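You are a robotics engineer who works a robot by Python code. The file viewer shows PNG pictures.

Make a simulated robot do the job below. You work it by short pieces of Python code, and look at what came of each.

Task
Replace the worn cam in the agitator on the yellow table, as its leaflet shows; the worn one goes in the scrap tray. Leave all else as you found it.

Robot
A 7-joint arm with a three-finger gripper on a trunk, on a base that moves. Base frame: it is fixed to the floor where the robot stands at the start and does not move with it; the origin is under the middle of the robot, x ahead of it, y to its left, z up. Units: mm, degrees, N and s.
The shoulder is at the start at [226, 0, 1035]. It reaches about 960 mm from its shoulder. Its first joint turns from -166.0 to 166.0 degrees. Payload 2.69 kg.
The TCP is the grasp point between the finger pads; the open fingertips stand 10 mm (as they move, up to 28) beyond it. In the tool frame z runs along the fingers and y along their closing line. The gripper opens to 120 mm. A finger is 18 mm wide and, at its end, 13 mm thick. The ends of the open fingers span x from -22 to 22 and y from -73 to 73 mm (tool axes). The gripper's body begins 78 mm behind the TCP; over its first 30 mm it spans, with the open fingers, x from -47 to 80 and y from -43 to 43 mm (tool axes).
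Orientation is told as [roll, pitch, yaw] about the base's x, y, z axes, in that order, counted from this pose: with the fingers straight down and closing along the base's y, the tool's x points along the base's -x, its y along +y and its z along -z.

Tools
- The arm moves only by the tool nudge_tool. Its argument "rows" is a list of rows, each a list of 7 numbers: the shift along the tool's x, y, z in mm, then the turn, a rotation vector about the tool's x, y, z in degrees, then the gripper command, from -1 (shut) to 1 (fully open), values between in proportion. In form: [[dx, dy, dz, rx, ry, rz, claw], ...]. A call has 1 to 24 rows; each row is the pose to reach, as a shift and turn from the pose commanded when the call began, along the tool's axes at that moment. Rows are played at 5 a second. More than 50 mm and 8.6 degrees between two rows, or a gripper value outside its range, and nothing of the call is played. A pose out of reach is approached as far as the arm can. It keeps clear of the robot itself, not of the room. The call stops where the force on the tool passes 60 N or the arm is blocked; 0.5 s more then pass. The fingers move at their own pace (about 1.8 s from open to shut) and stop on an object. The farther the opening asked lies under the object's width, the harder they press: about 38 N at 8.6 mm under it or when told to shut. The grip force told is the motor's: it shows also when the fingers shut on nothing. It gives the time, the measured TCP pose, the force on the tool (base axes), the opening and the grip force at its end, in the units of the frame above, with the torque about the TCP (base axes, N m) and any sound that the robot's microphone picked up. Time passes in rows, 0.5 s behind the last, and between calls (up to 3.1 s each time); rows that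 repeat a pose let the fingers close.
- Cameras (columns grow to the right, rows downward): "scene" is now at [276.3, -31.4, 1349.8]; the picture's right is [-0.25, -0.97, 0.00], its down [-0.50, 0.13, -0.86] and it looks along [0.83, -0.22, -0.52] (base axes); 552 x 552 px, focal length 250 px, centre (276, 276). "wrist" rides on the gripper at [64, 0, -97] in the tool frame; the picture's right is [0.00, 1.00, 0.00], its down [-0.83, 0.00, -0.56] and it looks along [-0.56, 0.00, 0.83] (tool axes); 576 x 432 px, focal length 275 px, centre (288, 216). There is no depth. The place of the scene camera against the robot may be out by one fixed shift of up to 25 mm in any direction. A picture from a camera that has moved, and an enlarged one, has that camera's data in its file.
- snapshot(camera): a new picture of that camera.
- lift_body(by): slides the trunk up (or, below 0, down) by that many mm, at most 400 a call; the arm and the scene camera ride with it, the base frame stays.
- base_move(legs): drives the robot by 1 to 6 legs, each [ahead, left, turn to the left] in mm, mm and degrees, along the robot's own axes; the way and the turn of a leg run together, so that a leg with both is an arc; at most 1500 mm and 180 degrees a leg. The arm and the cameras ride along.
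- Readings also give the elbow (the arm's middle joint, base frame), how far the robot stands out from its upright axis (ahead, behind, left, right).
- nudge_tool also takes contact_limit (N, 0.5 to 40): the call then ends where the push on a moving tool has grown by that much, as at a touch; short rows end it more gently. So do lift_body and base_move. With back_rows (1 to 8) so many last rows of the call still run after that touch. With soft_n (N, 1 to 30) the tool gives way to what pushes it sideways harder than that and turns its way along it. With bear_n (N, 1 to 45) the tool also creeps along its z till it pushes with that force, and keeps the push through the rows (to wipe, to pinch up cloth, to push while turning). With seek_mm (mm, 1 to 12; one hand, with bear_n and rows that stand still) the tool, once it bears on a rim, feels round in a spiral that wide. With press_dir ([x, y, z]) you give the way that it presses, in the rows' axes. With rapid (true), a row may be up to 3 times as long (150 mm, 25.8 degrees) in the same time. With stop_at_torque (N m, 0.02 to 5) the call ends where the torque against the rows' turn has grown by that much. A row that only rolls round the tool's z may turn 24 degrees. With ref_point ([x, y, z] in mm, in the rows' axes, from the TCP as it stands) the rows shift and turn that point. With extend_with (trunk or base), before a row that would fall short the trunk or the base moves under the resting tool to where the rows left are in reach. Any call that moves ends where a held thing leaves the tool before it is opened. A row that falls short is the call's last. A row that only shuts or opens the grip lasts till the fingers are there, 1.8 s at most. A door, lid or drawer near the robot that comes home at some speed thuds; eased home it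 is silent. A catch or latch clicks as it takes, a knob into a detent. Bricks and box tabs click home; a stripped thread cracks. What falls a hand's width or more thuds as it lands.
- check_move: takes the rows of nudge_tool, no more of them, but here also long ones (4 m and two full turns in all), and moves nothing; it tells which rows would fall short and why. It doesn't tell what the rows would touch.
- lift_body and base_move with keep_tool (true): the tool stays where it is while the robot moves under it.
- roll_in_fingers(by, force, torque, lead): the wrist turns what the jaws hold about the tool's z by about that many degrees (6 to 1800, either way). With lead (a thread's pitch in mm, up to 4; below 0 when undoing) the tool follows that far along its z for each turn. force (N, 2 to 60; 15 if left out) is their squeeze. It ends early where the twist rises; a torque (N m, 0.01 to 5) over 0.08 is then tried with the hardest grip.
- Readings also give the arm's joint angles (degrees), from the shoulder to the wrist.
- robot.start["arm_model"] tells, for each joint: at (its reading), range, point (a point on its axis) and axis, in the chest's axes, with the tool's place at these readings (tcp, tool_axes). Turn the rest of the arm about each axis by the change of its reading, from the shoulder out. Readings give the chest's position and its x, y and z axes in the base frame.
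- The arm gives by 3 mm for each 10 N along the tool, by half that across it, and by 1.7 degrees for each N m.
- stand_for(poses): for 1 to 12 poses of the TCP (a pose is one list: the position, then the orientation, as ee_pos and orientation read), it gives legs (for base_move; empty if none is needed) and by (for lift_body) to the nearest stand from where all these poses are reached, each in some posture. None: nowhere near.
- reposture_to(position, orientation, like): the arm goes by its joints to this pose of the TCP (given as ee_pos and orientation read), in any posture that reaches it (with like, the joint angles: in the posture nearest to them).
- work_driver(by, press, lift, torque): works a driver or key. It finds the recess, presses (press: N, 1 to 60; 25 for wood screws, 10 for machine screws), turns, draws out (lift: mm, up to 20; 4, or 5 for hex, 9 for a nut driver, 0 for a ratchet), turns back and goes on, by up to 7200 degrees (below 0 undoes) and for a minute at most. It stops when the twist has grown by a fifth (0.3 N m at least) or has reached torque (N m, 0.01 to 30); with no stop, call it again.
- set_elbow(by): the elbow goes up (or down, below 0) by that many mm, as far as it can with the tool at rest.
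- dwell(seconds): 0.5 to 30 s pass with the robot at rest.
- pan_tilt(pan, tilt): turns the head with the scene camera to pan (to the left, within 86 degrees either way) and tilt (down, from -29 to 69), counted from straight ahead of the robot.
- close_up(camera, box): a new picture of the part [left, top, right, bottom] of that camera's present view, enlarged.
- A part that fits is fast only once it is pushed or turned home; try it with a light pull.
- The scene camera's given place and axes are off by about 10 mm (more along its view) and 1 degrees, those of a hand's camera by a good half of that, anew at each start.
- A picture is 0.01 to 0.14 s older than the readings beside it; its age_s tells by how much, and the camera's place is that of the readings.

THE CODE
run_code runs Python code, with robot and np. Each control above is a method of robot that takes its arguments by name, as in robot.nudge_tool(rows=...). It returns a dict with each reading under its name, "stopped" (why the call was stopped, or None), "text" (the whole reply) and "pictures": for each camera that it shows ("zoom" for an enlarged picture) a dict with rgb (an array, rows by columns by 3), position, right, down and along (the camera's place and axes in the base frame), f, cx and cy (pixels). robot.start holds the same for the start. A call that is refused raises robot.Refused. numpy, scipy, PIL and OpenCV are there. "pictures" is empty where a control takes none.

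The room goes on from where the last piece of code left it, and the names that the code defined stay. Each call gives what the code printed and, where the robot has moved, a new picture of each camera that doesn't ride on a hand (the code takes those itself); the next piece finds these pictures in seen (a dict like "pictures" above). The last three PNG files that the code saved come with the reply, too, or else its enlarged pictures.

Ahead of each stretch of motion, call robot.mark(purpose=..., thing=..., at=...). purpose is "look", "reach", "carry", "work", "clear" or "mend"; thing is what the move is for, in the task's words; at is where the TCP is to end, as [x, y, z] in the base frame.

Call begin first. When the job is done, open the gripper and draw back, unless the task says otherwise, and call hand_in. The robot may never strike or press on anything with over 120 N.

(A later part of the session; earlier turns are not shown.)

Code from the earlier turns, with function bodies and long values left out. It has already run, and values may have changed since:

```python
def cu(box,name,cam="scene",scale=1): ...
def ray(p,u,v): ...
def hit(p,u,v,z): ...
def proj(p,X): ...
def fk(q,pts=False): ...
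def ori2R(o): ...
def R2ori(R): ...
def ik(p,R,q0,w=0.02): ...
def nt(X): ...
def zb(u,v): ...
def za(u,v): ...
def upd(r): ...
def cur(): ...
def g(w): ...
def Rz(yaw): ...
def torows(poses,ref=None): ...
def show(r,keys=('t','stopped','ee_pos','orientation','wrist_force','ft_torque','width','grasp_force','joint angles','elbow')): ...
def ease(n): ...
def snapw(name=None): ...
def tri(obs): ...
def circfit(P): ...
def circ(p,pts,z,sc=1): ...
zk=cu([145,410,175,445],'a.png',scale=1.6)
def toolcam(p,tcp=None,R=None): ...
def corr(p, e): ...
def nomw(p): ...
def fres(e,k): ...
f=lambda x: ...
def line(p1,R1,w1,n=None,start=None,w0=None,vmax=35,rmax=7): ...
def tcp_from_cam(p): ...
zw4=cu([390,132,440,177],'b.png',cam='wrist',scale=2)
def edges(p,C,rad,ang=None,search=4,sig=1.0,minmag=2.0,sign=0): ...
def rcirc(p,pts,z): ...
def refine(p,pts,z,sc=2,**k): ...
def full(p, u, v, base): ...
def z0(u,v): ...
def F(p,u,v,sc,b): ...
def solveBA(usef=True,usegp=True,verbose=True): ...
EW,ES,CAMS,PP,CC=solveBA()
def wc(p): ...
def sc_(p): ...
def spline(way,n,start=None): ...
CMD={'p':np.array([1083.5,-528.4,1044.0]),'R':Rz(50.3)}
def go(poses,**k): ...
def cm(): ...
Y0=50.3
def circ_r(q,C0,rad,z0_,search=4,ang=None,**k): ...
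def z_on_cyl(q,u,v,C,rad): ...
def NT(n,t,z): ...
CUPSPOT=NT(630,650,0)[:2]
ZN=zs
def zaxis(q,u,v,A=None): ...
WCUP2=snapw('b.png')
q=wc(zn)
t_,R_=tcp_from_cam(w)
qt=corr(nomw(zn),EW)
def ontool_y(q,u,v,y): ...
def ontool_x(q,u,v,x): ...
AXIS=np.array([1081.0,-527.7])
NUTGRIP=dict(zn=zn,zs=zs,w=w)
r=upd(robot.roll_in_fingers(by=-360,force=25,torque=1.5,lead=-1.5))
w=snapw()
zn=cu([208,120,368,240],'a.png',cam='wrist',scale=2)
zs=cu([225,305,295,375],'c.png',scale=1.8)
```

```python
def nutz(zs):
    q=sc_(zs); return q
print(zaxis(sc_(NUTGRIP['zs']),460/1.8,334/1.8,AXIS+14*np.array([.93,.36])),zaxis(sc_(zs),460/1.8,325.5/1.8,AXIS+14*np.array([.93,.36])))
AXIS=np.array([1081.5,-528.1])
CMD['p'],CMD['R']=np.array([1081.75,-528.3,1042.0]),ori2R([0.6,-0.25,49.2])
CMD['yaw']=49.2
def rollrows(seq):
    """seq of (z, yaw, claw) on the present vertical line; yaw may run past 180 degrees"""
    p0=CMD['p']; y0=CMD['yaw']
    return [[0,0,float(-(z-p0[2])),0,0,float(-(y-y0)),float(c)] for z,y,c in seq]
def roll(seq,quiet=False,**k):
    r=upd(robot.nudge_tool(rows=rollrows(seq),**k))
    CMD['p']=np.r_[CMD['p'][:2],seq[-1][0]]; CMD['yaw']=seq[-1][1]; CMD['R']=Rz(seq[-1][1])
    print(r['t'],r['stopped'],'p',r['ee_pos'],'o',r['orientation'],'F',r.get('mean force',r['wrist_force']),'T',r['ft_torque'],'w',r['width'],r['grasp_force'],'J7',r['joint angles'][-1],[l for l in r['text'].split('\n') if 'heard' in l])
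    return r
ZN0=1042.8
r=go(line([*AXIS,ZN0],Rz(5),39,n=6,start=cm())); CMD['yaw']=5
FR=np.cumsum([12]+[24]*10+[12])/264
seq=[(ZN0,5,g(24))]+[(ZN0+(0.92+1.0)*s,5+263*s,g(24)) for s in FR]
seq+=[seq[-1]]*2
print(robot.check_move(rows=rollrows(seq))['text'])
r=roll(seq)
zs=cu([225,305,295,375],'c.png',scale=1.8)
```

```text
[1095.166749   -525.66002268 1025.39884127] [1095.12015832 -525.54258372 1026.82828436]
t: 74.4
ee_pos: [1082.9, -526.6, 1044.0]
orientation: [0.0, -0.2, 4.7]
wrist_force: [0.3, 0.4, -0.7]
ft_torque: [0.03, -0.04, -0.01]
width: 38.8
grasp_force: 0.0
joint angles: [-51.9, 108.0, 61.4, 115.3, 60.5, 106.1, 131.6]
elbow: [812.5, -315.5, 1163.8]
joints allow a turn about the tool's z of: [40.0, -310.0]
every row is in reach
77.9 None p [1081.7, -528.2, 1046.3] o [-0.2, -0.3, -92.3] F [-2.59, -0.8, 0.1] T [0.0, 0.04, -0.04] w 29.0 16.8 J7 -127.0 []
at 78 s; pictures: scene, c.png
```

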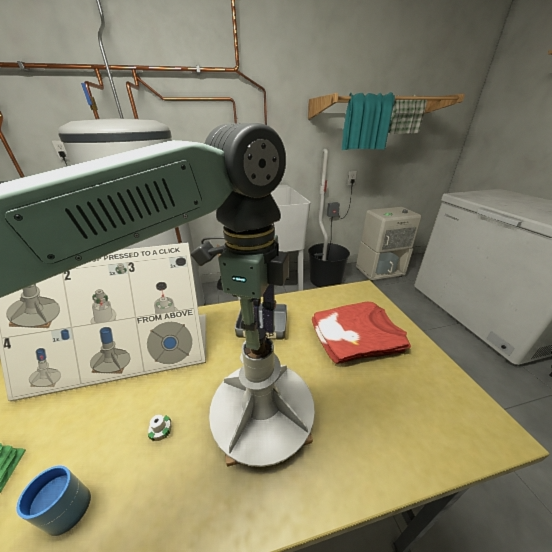

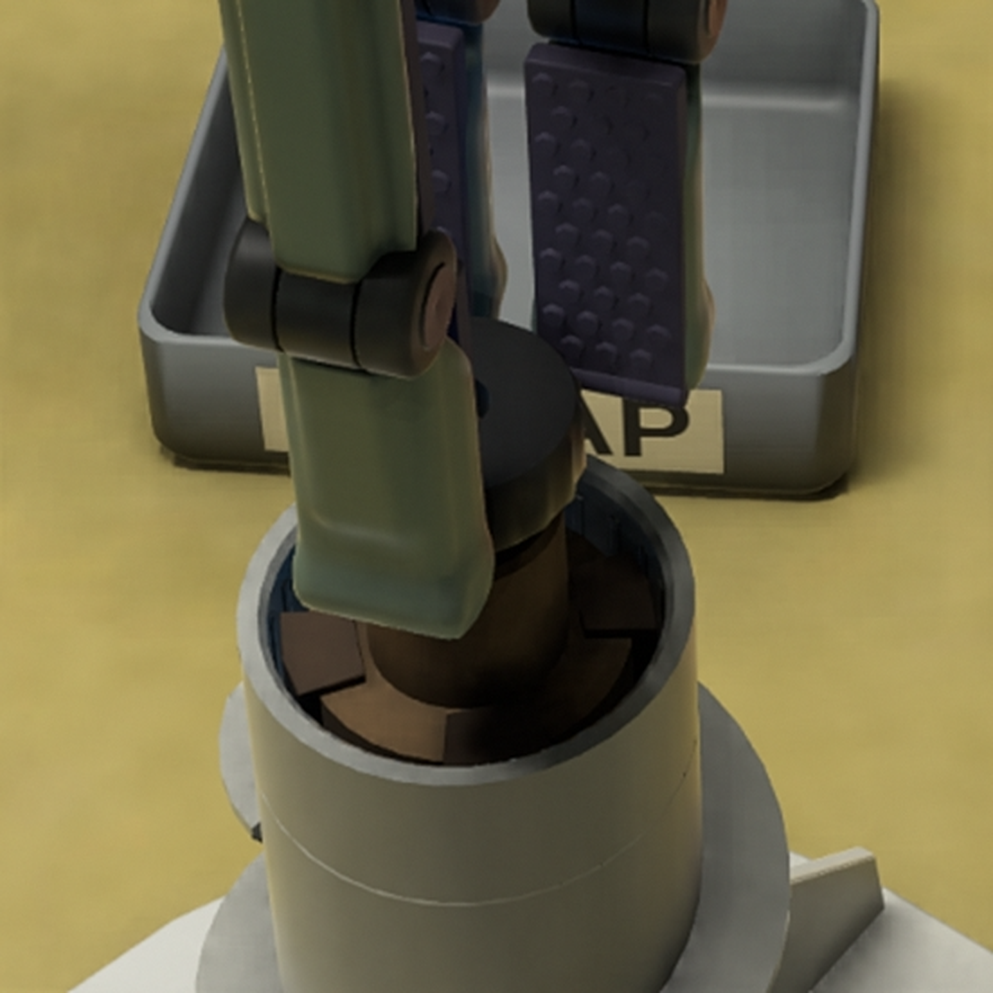

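```python
w=snapw(); print(tcp_from_cam(w)[0],R2ori(tcp_from_cam(w)[1]))
zn=cu([208,120,368,240],'a.png',cam='wrist',scale=2)
z1=cu([240,322,280,362],'b.png',scale=1.8)
def nutheight(zs,znut,show=False):
    q=sc_(zs)
    E=edges(q,np.r_[AXIS,996],27,ang=np.arange(150,260,5),search=5); 
    zr=np.median([z_on_cyl(q,u,v,AXIS,27)[2] for u,v in E])
    E2=edges(q,np.r_[AXIS,znut],14,ang=np.arange(-20,20,3),search=5)
    def zfar(u,v):
        o,d=ray(q,u,v); a=d[:2]@d[:2]; b=2*d[:2]@(o[:2]-AXIS); c=(o[:2]-AXIS)@(o[:2]-AXIS)-14**2
        return (o+d*(-b+np.sqrt(max(b*b-4*a*c,0)))/(2*a))[2]
    zz=[zfar(u,v) for u,v in E2]
    return round(zr,2),round(float(np.median(zz)),2),round(float(np.median(zz)-zr),2),round(float(np.std(zz)),2)
print(nutheight(ZN,1025.4),nutheight(NUTGRIP['zs'],1025.4),nutheight(zs,1027.5))
```

```text
[1081.87705619 -529.05761906 1046.00876089] [ -0.2071818   -0.18586813 -92.11400977]
(np.float64(995.74), 1025.58, 29.84, 0.23) (np.float64(995.93), 1025.58, 29.66, 0.21) (np.float64(995.93), 1027.87, 31.95, 0.15)
at 78 s; pictures: a.png, b.png
```

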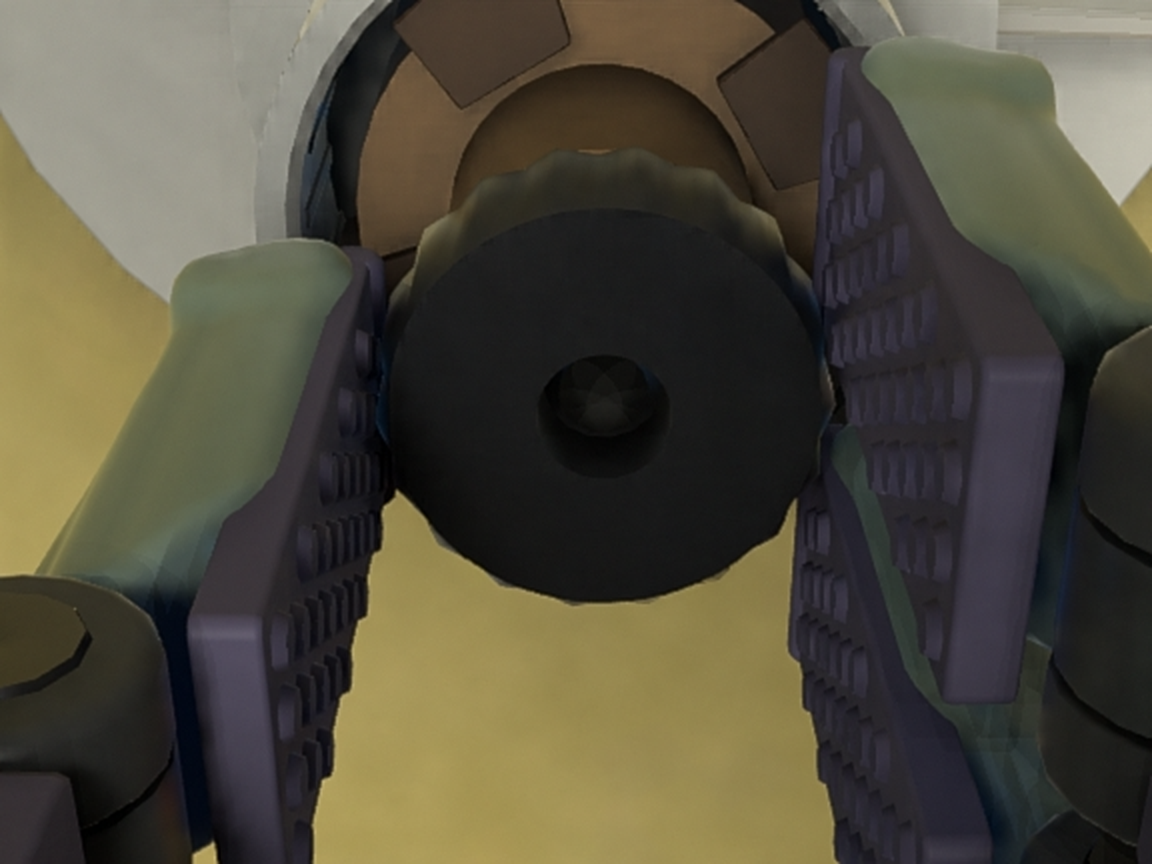

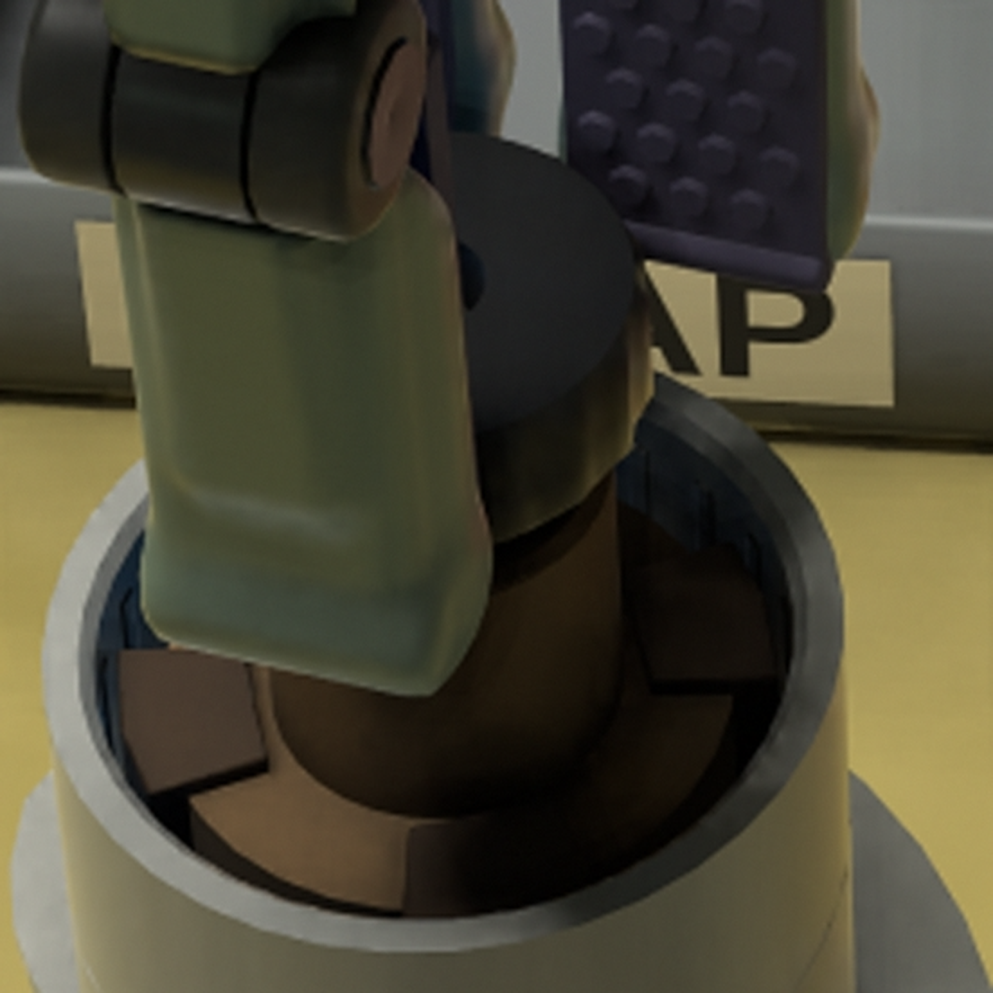

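```python
def fr(total):
    n=int(np.ceil((abs(total)-24)/23.9)); st=np.r_[12,[(abs(total)-24)/n]*n,12]; return np.cumsum(st)/st.sum()
YA,YB=-6,280
def back(z,y1,wopen=39):
    z0_,y0=CMD['p'][2],CMD['yaw']
    return roll([(z0_,y0,g(wopen))]+[(z0_+(z-z0_)*s,y0+(y1-y0)*s,g(wopen)) for s in fr(y1-y0)])
def stroke(y1,wg=24,extra=0.0,tail=0,**k):
    z0_,y0=CMD['p'][2],CMD['yaw']; dz=(y1-y0)/360*1.25+extra
    seq=[(z0_,y0,g(wg))]+[(z0_+dz*s,y0+(y1-y0)*s,g(wg)) for s in fr(y1-y0)]
    return roll(seq+[seq[-1]]*tail,**k)
rise=2.2; LOG=[]
robot.mark(purpose="work",thing="nut",at=[*AXIS,1052])
for i in range(3):
    back(1041.0+rise,YB-286)
    zo=cu([225,305,295,375],'b.png',scale=1.8); zwo=cu([208,120,368,240],'a.png',cam='wrist',scale=2)
    r=stroke(YB)
    zs=cu([225,305,295,375],'c.png',scale=1.8)
    h=nutheight(zs,1025.6+rise+1); print('open',nutheight(zo,1025.6+rise),'after',h,'rise',round(h[2]-29.75,2),'expected',round(rise+0.99,2))
    LOG.append((zo,zwo,zs))
    if r['stopped'] or abs(h[2]-29.75-rise-0.99)>0.5: break
    rise+=0.99
```

```text
81.8 None p [1080.1, -528.5, 1044.2] o [0.0, 0.0, -6.5] F [0.6, -0.2, 0.3] T [0.02, -0.01, 0.02] w 39.1 0.2 J7 143.1 []
85.4 None p [1081.5, -528.1, 1044.6] o [-0.2, -0.3, -80.3] F [-2.6, -0.4, 0.8] T [0.02, -0.02, -0.05] w 29.0 18.3 J7 -138.8 []
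open (np.float64(995.89), 1027.66, 31.77, 0.18) after (np.float64(995.85), 1029.27, 33.42, 0.76) rise 3.67 expected 3.19
88.9 None p [1081.5, -527.1, 1045.6] o [-0.2, 0.0, -6.3] F [0.1, -0.5, 0.1] T [-0.01, 0.0, -0.02] w 39.2 0.1 J7 141.6 []
92.6 None p [1082.0, -529.0, 1046.8] o [-0.2, 0.0, -80.2] F [-2.9, -0.8, 1.1] T [-0.06, -0.02, -0.01] w 29.1 18.7 J7 -139.2 []
open (np.float64(995.89), 1028.68, 32.79, 0.24) after (np.float64(995.89), 1029.68, 33.79, 0.47) rise 4.04 expected 4.18
96.1 None p [1082.1, -528.5, 1047.0] o [-0.1, -0.3, -6.5] F [-0.7, 0.6, -0.9] T [0.02, -0.01, 0.01] w 39.3 0.0 J7 142.3 []
99.7 None p [1081.2, -528.3, 1048.1] o [-0.1, 0.1, -80.2] F [-3.7, -0.4, -0.8] T [0.01, 0.15, -0.01] w 29.2 17.9 J7 -138.6 []
open (np.float64(995.81), 1029.6, 33.79, 0.22) after (np.float64(995.93), 1031.4, 35.47, 0.02) rise 5.72 expected 5.17
at 100 s; pictures: scene, b.png, a.png, c.png
```

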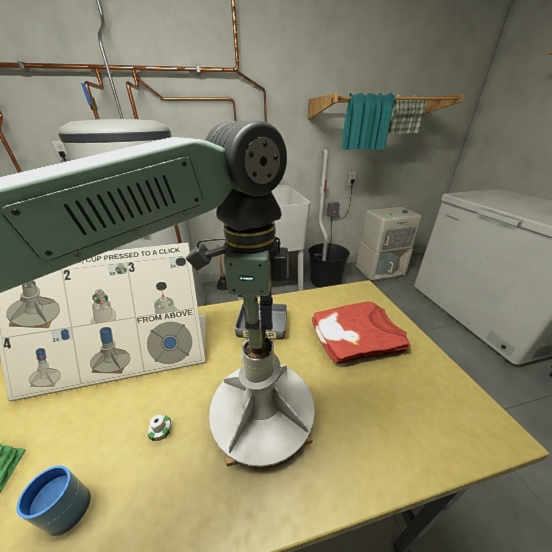

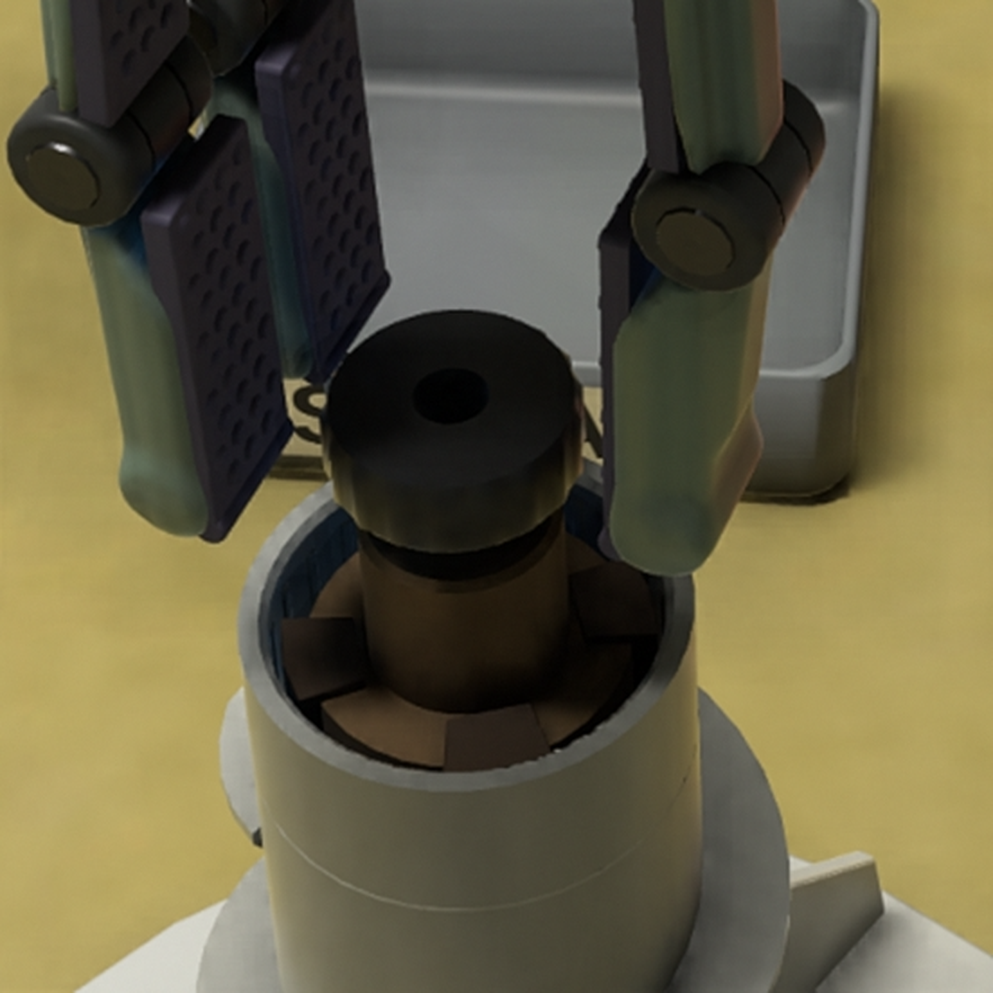

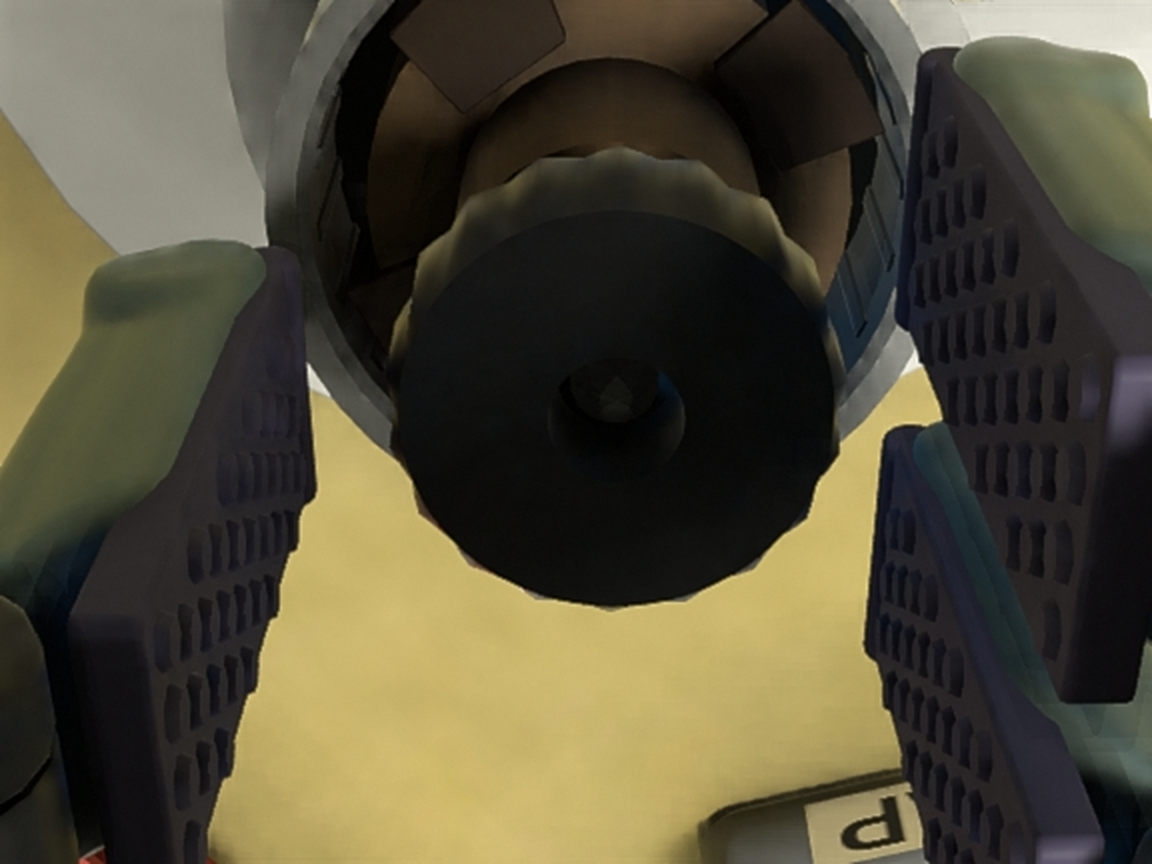

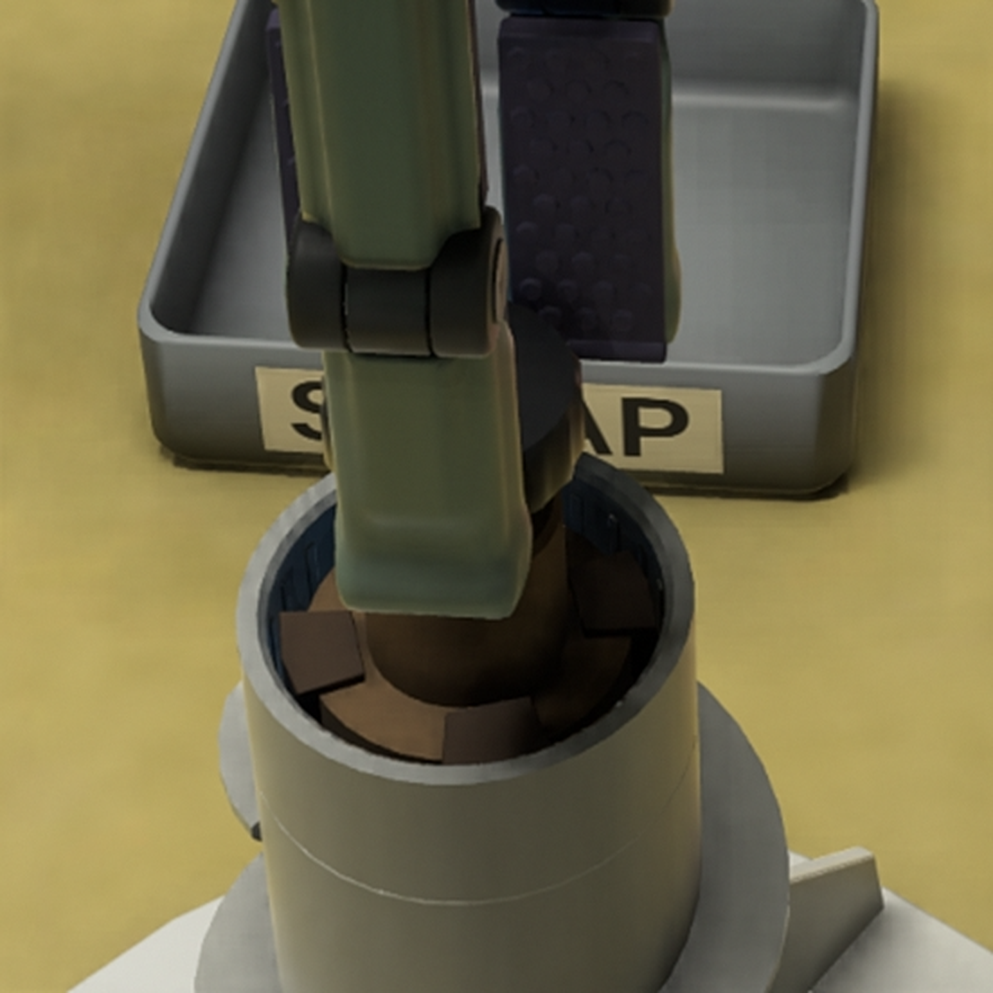

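```python
q=sc_(zo)
print('nut top front',z_on_cyl(q,450/1.8,486/1.8,AXIS,14),'bottom',z_on_cyl(q,450/1.8,552/1.8,AXIS,15),'hub top',z_on_cyl(q,460/1.8,580/1.8,AXIS,11),z_on_cyl(q,460/1.8,591/1.8,AXIS,12))
rise=5.05
for i in range(3):
    back(1040.5+rise,YB-286)
    zo=cu([225,305,295,375],'b.png',scale=1.8); zwo=cu([208,120,368,240],'a.png',cam='wrist',scale=2)
    h=nutheight(zo,1025.6+rise); print('rise',round(h[2]-29.75,2),'expected',round(rise,2))
    if abs(h[2]-29.75-rise)>0.4: break
    r=stroke(YB); rise+=1.0
    LOG.append((zo,zwo))
    if r['stopped']: break
zs=cu([225,305,295,375],'c.png',scale=1.8)
```

```text
nut top front [1068.46792178 -533.21516737 1029.78656331] bottom [1067.34047694 -533.0505461  1020.73124002] hub top [1071.37337905 -532.39552652 1011.90644735] [1070.40482412 -532.67133155 1011.2423155 ]
103.2 None p [1081.2, -528.1, 1047.7] o [-0.2, -0.1, -6.4] F [-0.2, 0.7, 0.7] T [-0.03, 0.0, 0.01] w 39.4 0.1 J7 141.8 []
rise 5.37 expected 5.05
107.0 None p [1081.9, -528.0, 1046.6] o [0.1, 0.0, -80.1] F [0.3, 0.0, -0.3] T [0.0, 0.03, 0.01] w 28.7 18.4 J7 -139.4 []
110.7 None p [1082.1, -527.2, 1048.8] o [0.1, -0.2, -6.3] F [-0.1, -0.9, 0.8] T [0.03, 0.01, 0.0] w 39.3 0.0 J7 142.4 []
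rise 5.25 expected 6.05
at 111 s; pictures: scene, b.png, a.png, c.png
```

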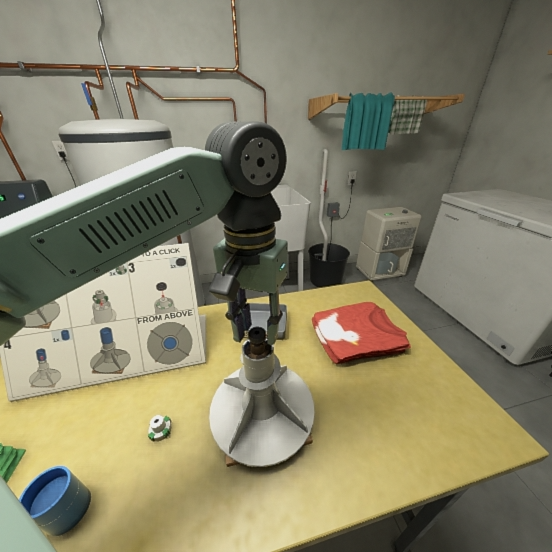

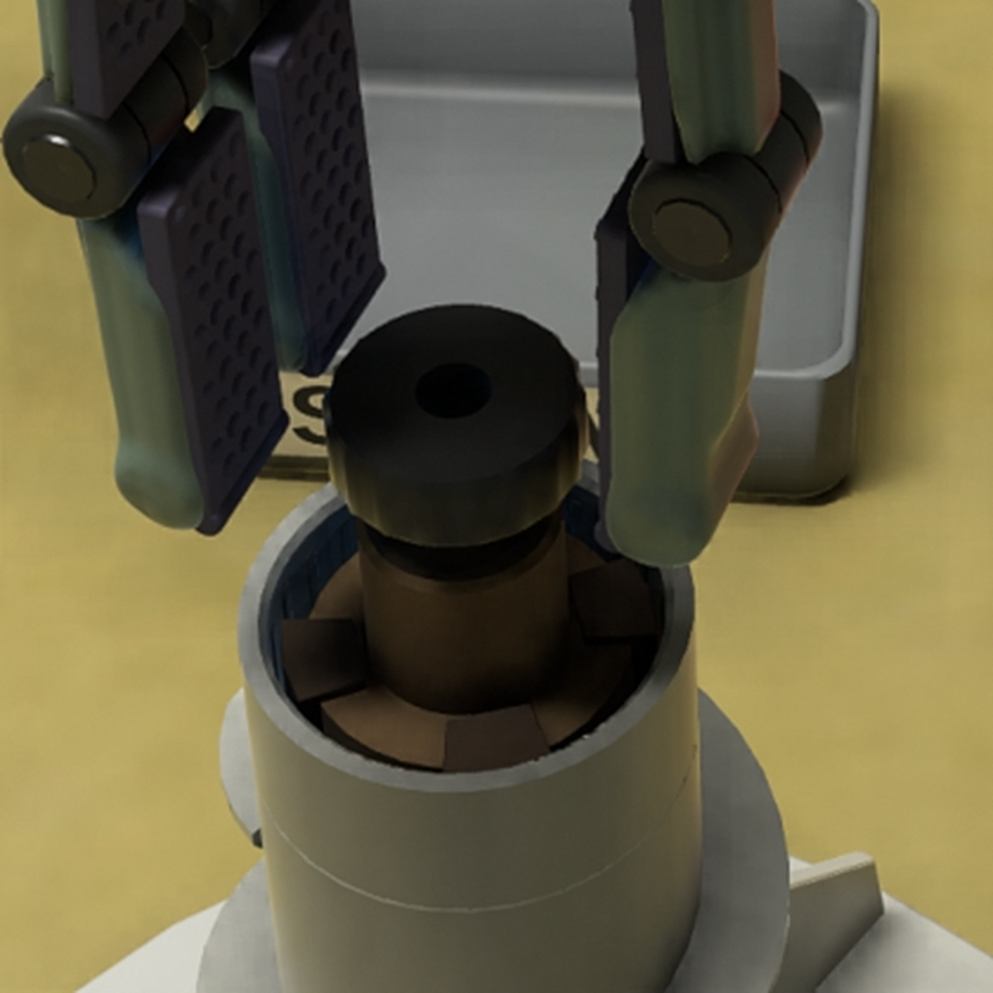

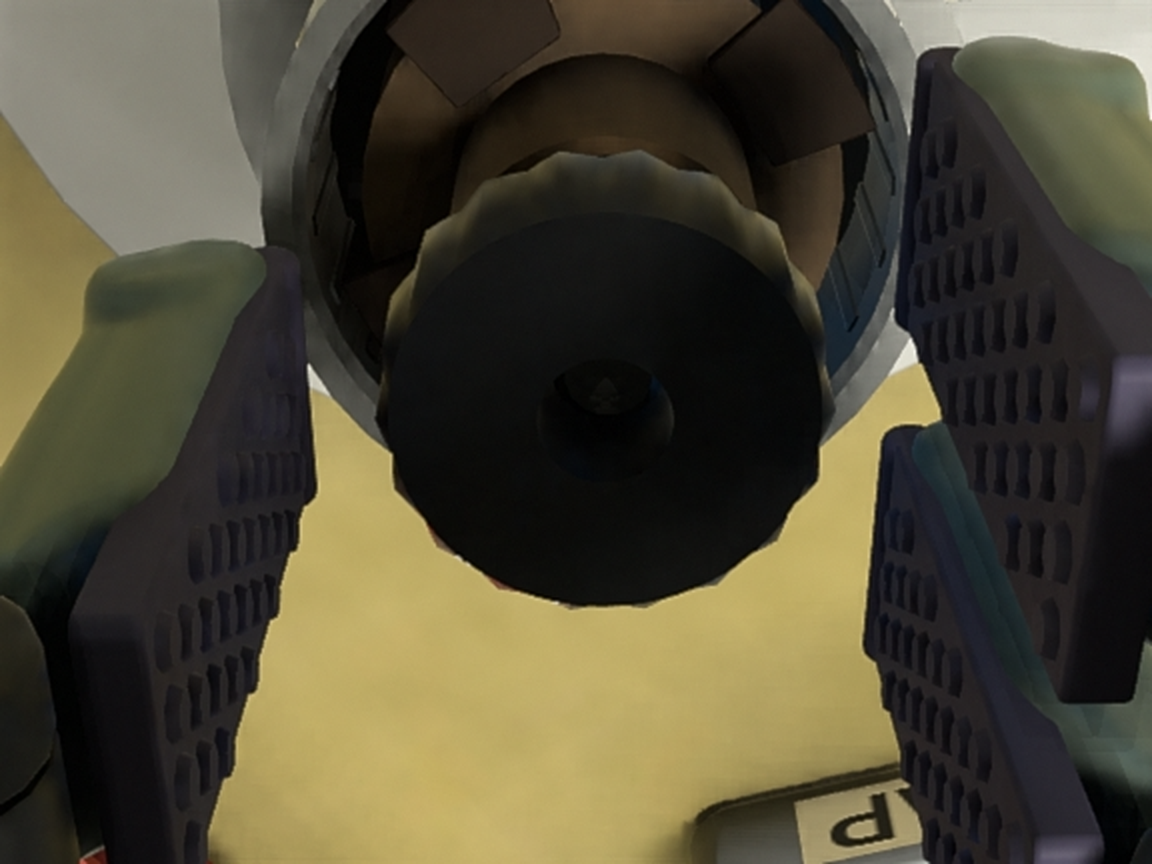

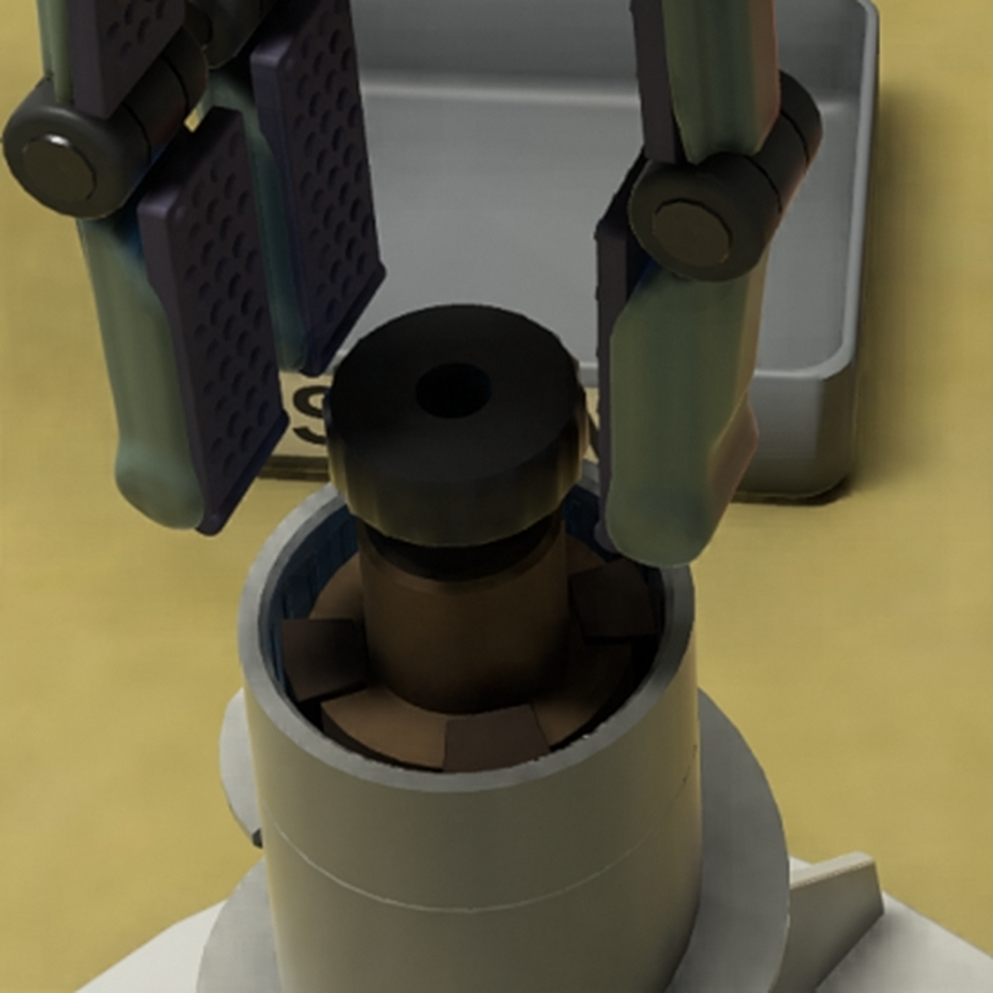

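```python
CMD['p'][2]+=1.5
zf_=CMD['p'][2]; print(zf_)
NUTFREE=dict(z=zf_,zwo=zwo,zo=zo)
robot.mark(purpose="carry",thing="nut",at=[*NT(625,790,0)[:2],832])
r=roll([(zf_,-6,g(24)),(zf_,-6,g(24))])
NUTFREE['zw']=cu([208,120,368,240],'b.png',cam='wrist',scale=2); NUTFREE['tcp']=tcp_from_cam(NUTFREE['zw']); print(NUTFREE['tcp'][0])
r=roll([(zf_+d,-6,g(24)) for d in (2,5,10,15,20)],contact_limit=6)
zs=cu([225,295,295,365],'c.png',scale=1.8); zwn=cu([208,120,368,240],'a.png',cam='wrist',scale=2)
```

```text
1048.05
111.9 None p [1082.4, -526.8, 1048.5] o [0.1, -0.1, -6.3] F [0.06, -0.07, 0.19] T [0.01, 0.0, 0.03] w 29.3 18.1 J7 142.5 []
[1082.72032208 -529.28807165 1047.55831907]
113.3 None p [1081.6, -527.3, 1068.8] o [0.1, -0.1, -6.3] F [0.8, 0.4, 0.6] T [-0.02, -0.01, 0.01] w 29.3 18.1 J7 142.8 []
at 113 s; pictures: scene, b.png, c.png, a.png
```

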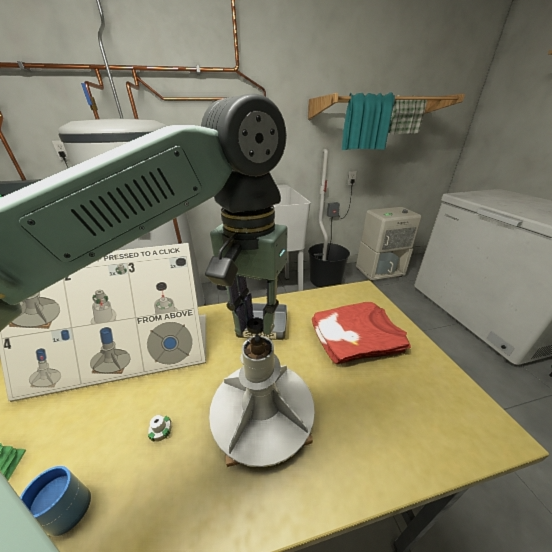

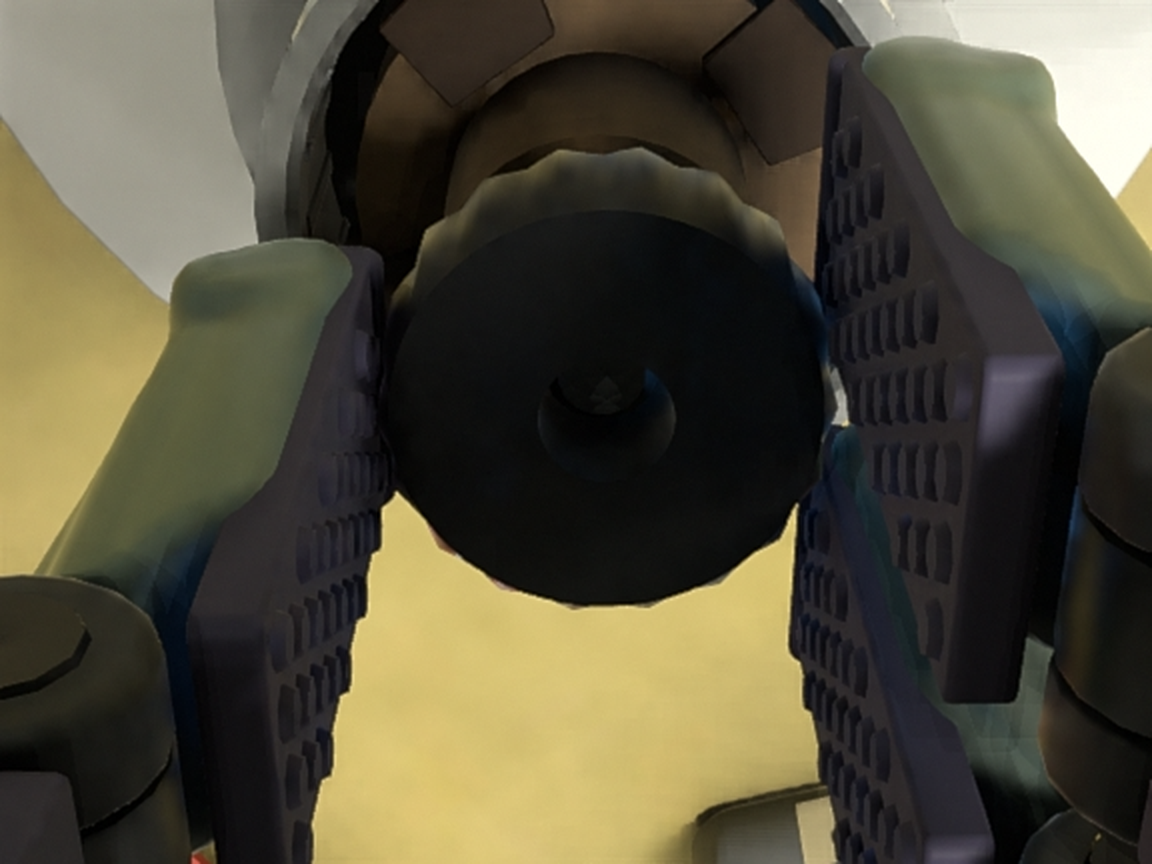

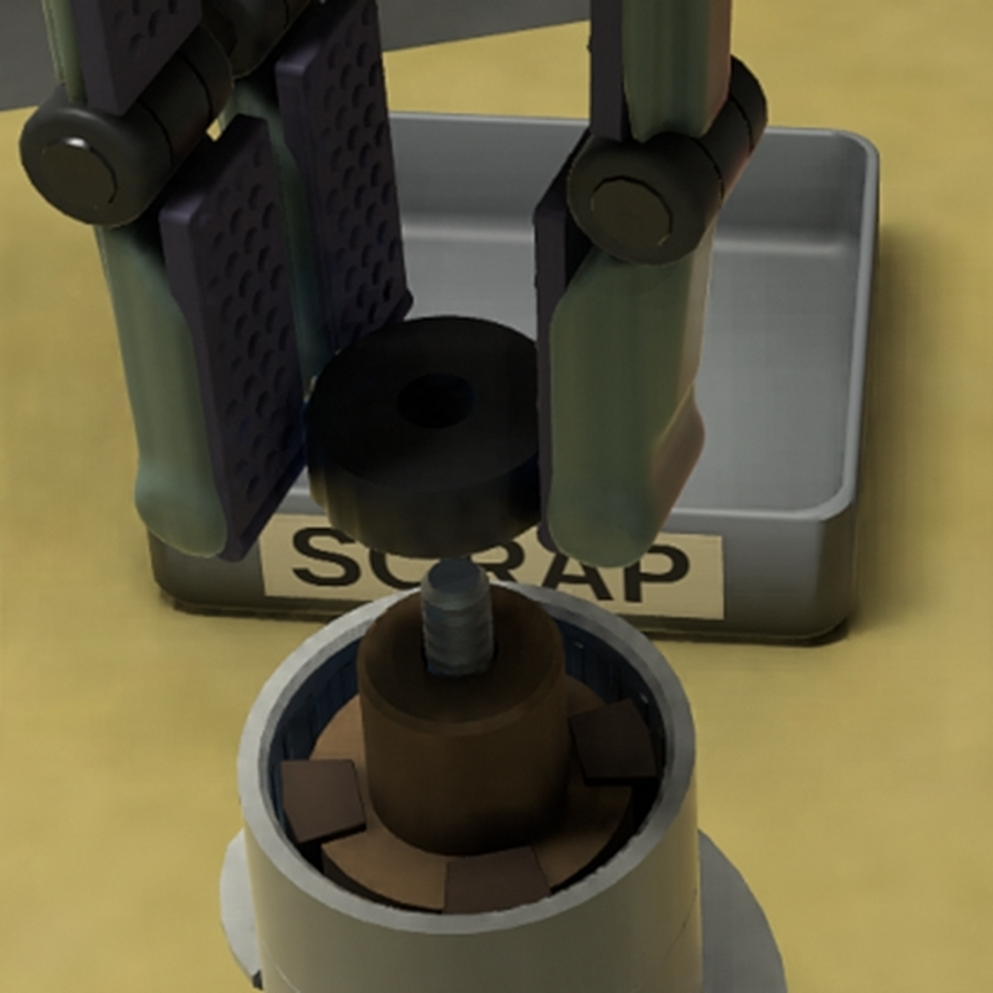

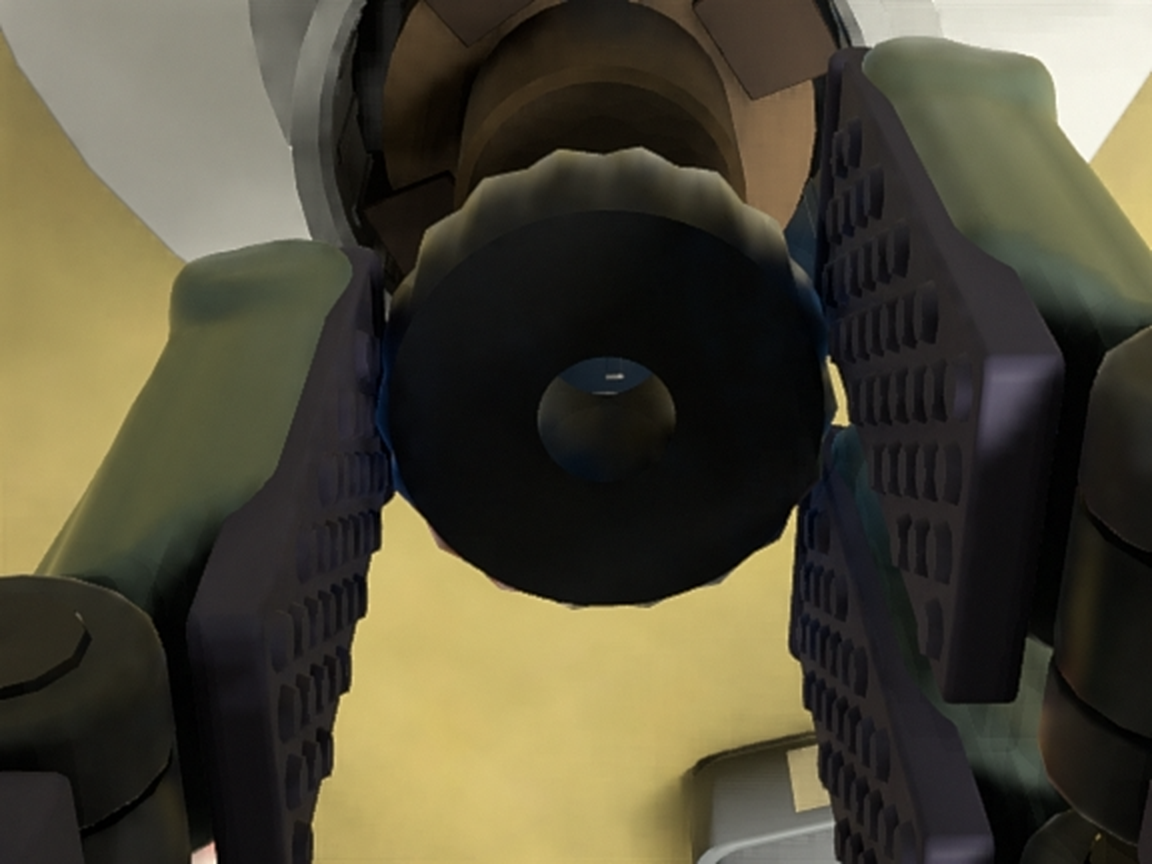

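```python
ZBARE=zs
qt=corr(nomw(zwn),EW)
o,d=ray(qt,607/2,419/2); top=o+d*(0-o[0])/d[0]; print('nut top centre (tool)',top)
far=hit(qt,607/2,481/2,top[2]); print(far, ontool_x(qt,607/2,395/2,far[0]))
NUTSPOT=NT(628,790,0)[:2]; YN=50
ps=spline([(NT(690,930,1066),Rz(2),24),(NT(650,830,990),Rz(28),24),([*NUTSPOT,842],Rz(YN),24)],14,start=cm())
print(np.round([nt(np.array(p)) for p,_,_ in ps]).tolist())
print(robot.check_move(rows=torows(ps,ref=cm()))['text'])
r=go(ps)
r=go([([*NUTSPOT,z],Rz(YN),g(24)) for z in (837,834,832,830.5,829,827.5,826,824.5)],contact_limit=2)
w=snapw('a.png'); print(tcp_from_cam(w)[0])
zs=cu([110,440,200,530],'c.png',scale=1.8)
```

```text
nut top centre (tool) [-7.10542736e-15  5.91545289e-01  2.13940532e+01]
[-4.54405476  0.61457795 21.39405323] [-4.54405476  0.75848145 34.71245324]
[[699.0, 962.0, 1068.0], [694.0, 944.0, 1067.0], [688.0, 924.0, 1065.0], [680.0, 901.0, 1057.0], [670.0, 877.0, 1042.0], [661.0, 854.0, 1022.0], [653.0, 836.0, 999.0], [647.0, 823.0, 977.0], [641.0, 813.0, 953.0], [636.0, 804.0, 928.0], [633.0, 797.0, 903.0], [630.0, 793.0, 879.0], [629.0, 791.0, 859.0], [628.0, 790.0, 842.0]]
every row is in reach
t: 116.5
ee_pos: [928.9, -398.3, 841.1]
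orientation: [-0.2, -0.1, 49.7]
wrist_force: [-0.5, 0.6, 0.2]
ft_torque: [-0.01, 0.0, -0.01]
width: 29.3
grasp_force: 18.4
joint angles: [-91.9, 95.2, 83.2, 138.9, 81.5, 90.4, 111.4]
elbow: [576.0, -314.7, 1069.0]
joints allow a turn about the tool's z of: [60.0, -210.0]
t: 118.0
ee_pos: [928.5, -398.3, 832.2]
orientation: [0.0, -0.2, 49.6]
wrist_force: [-0.7, -0.2, 0.4]
ft_torque: [-0.01, 0.01, 0.04]
width: 29.3
grasp_force: 18.2
joint angles: [-92.0, 94.7, 84.7, 139.3, 82.9, 89.8, 111.4]
elbow: [575.8, -313.7, 1062.2]
joints allow a turn about the tool's z of: [60.0, -230.0]
stopped in row 5: the force on the tool changed by as much as was asked; the commanded pose now lies on the row's line, as far along as the tool got
[ 928.38663071 -398.80735448  832.08835218]
at 118 s; pictures: scene, a.png, c.png
```

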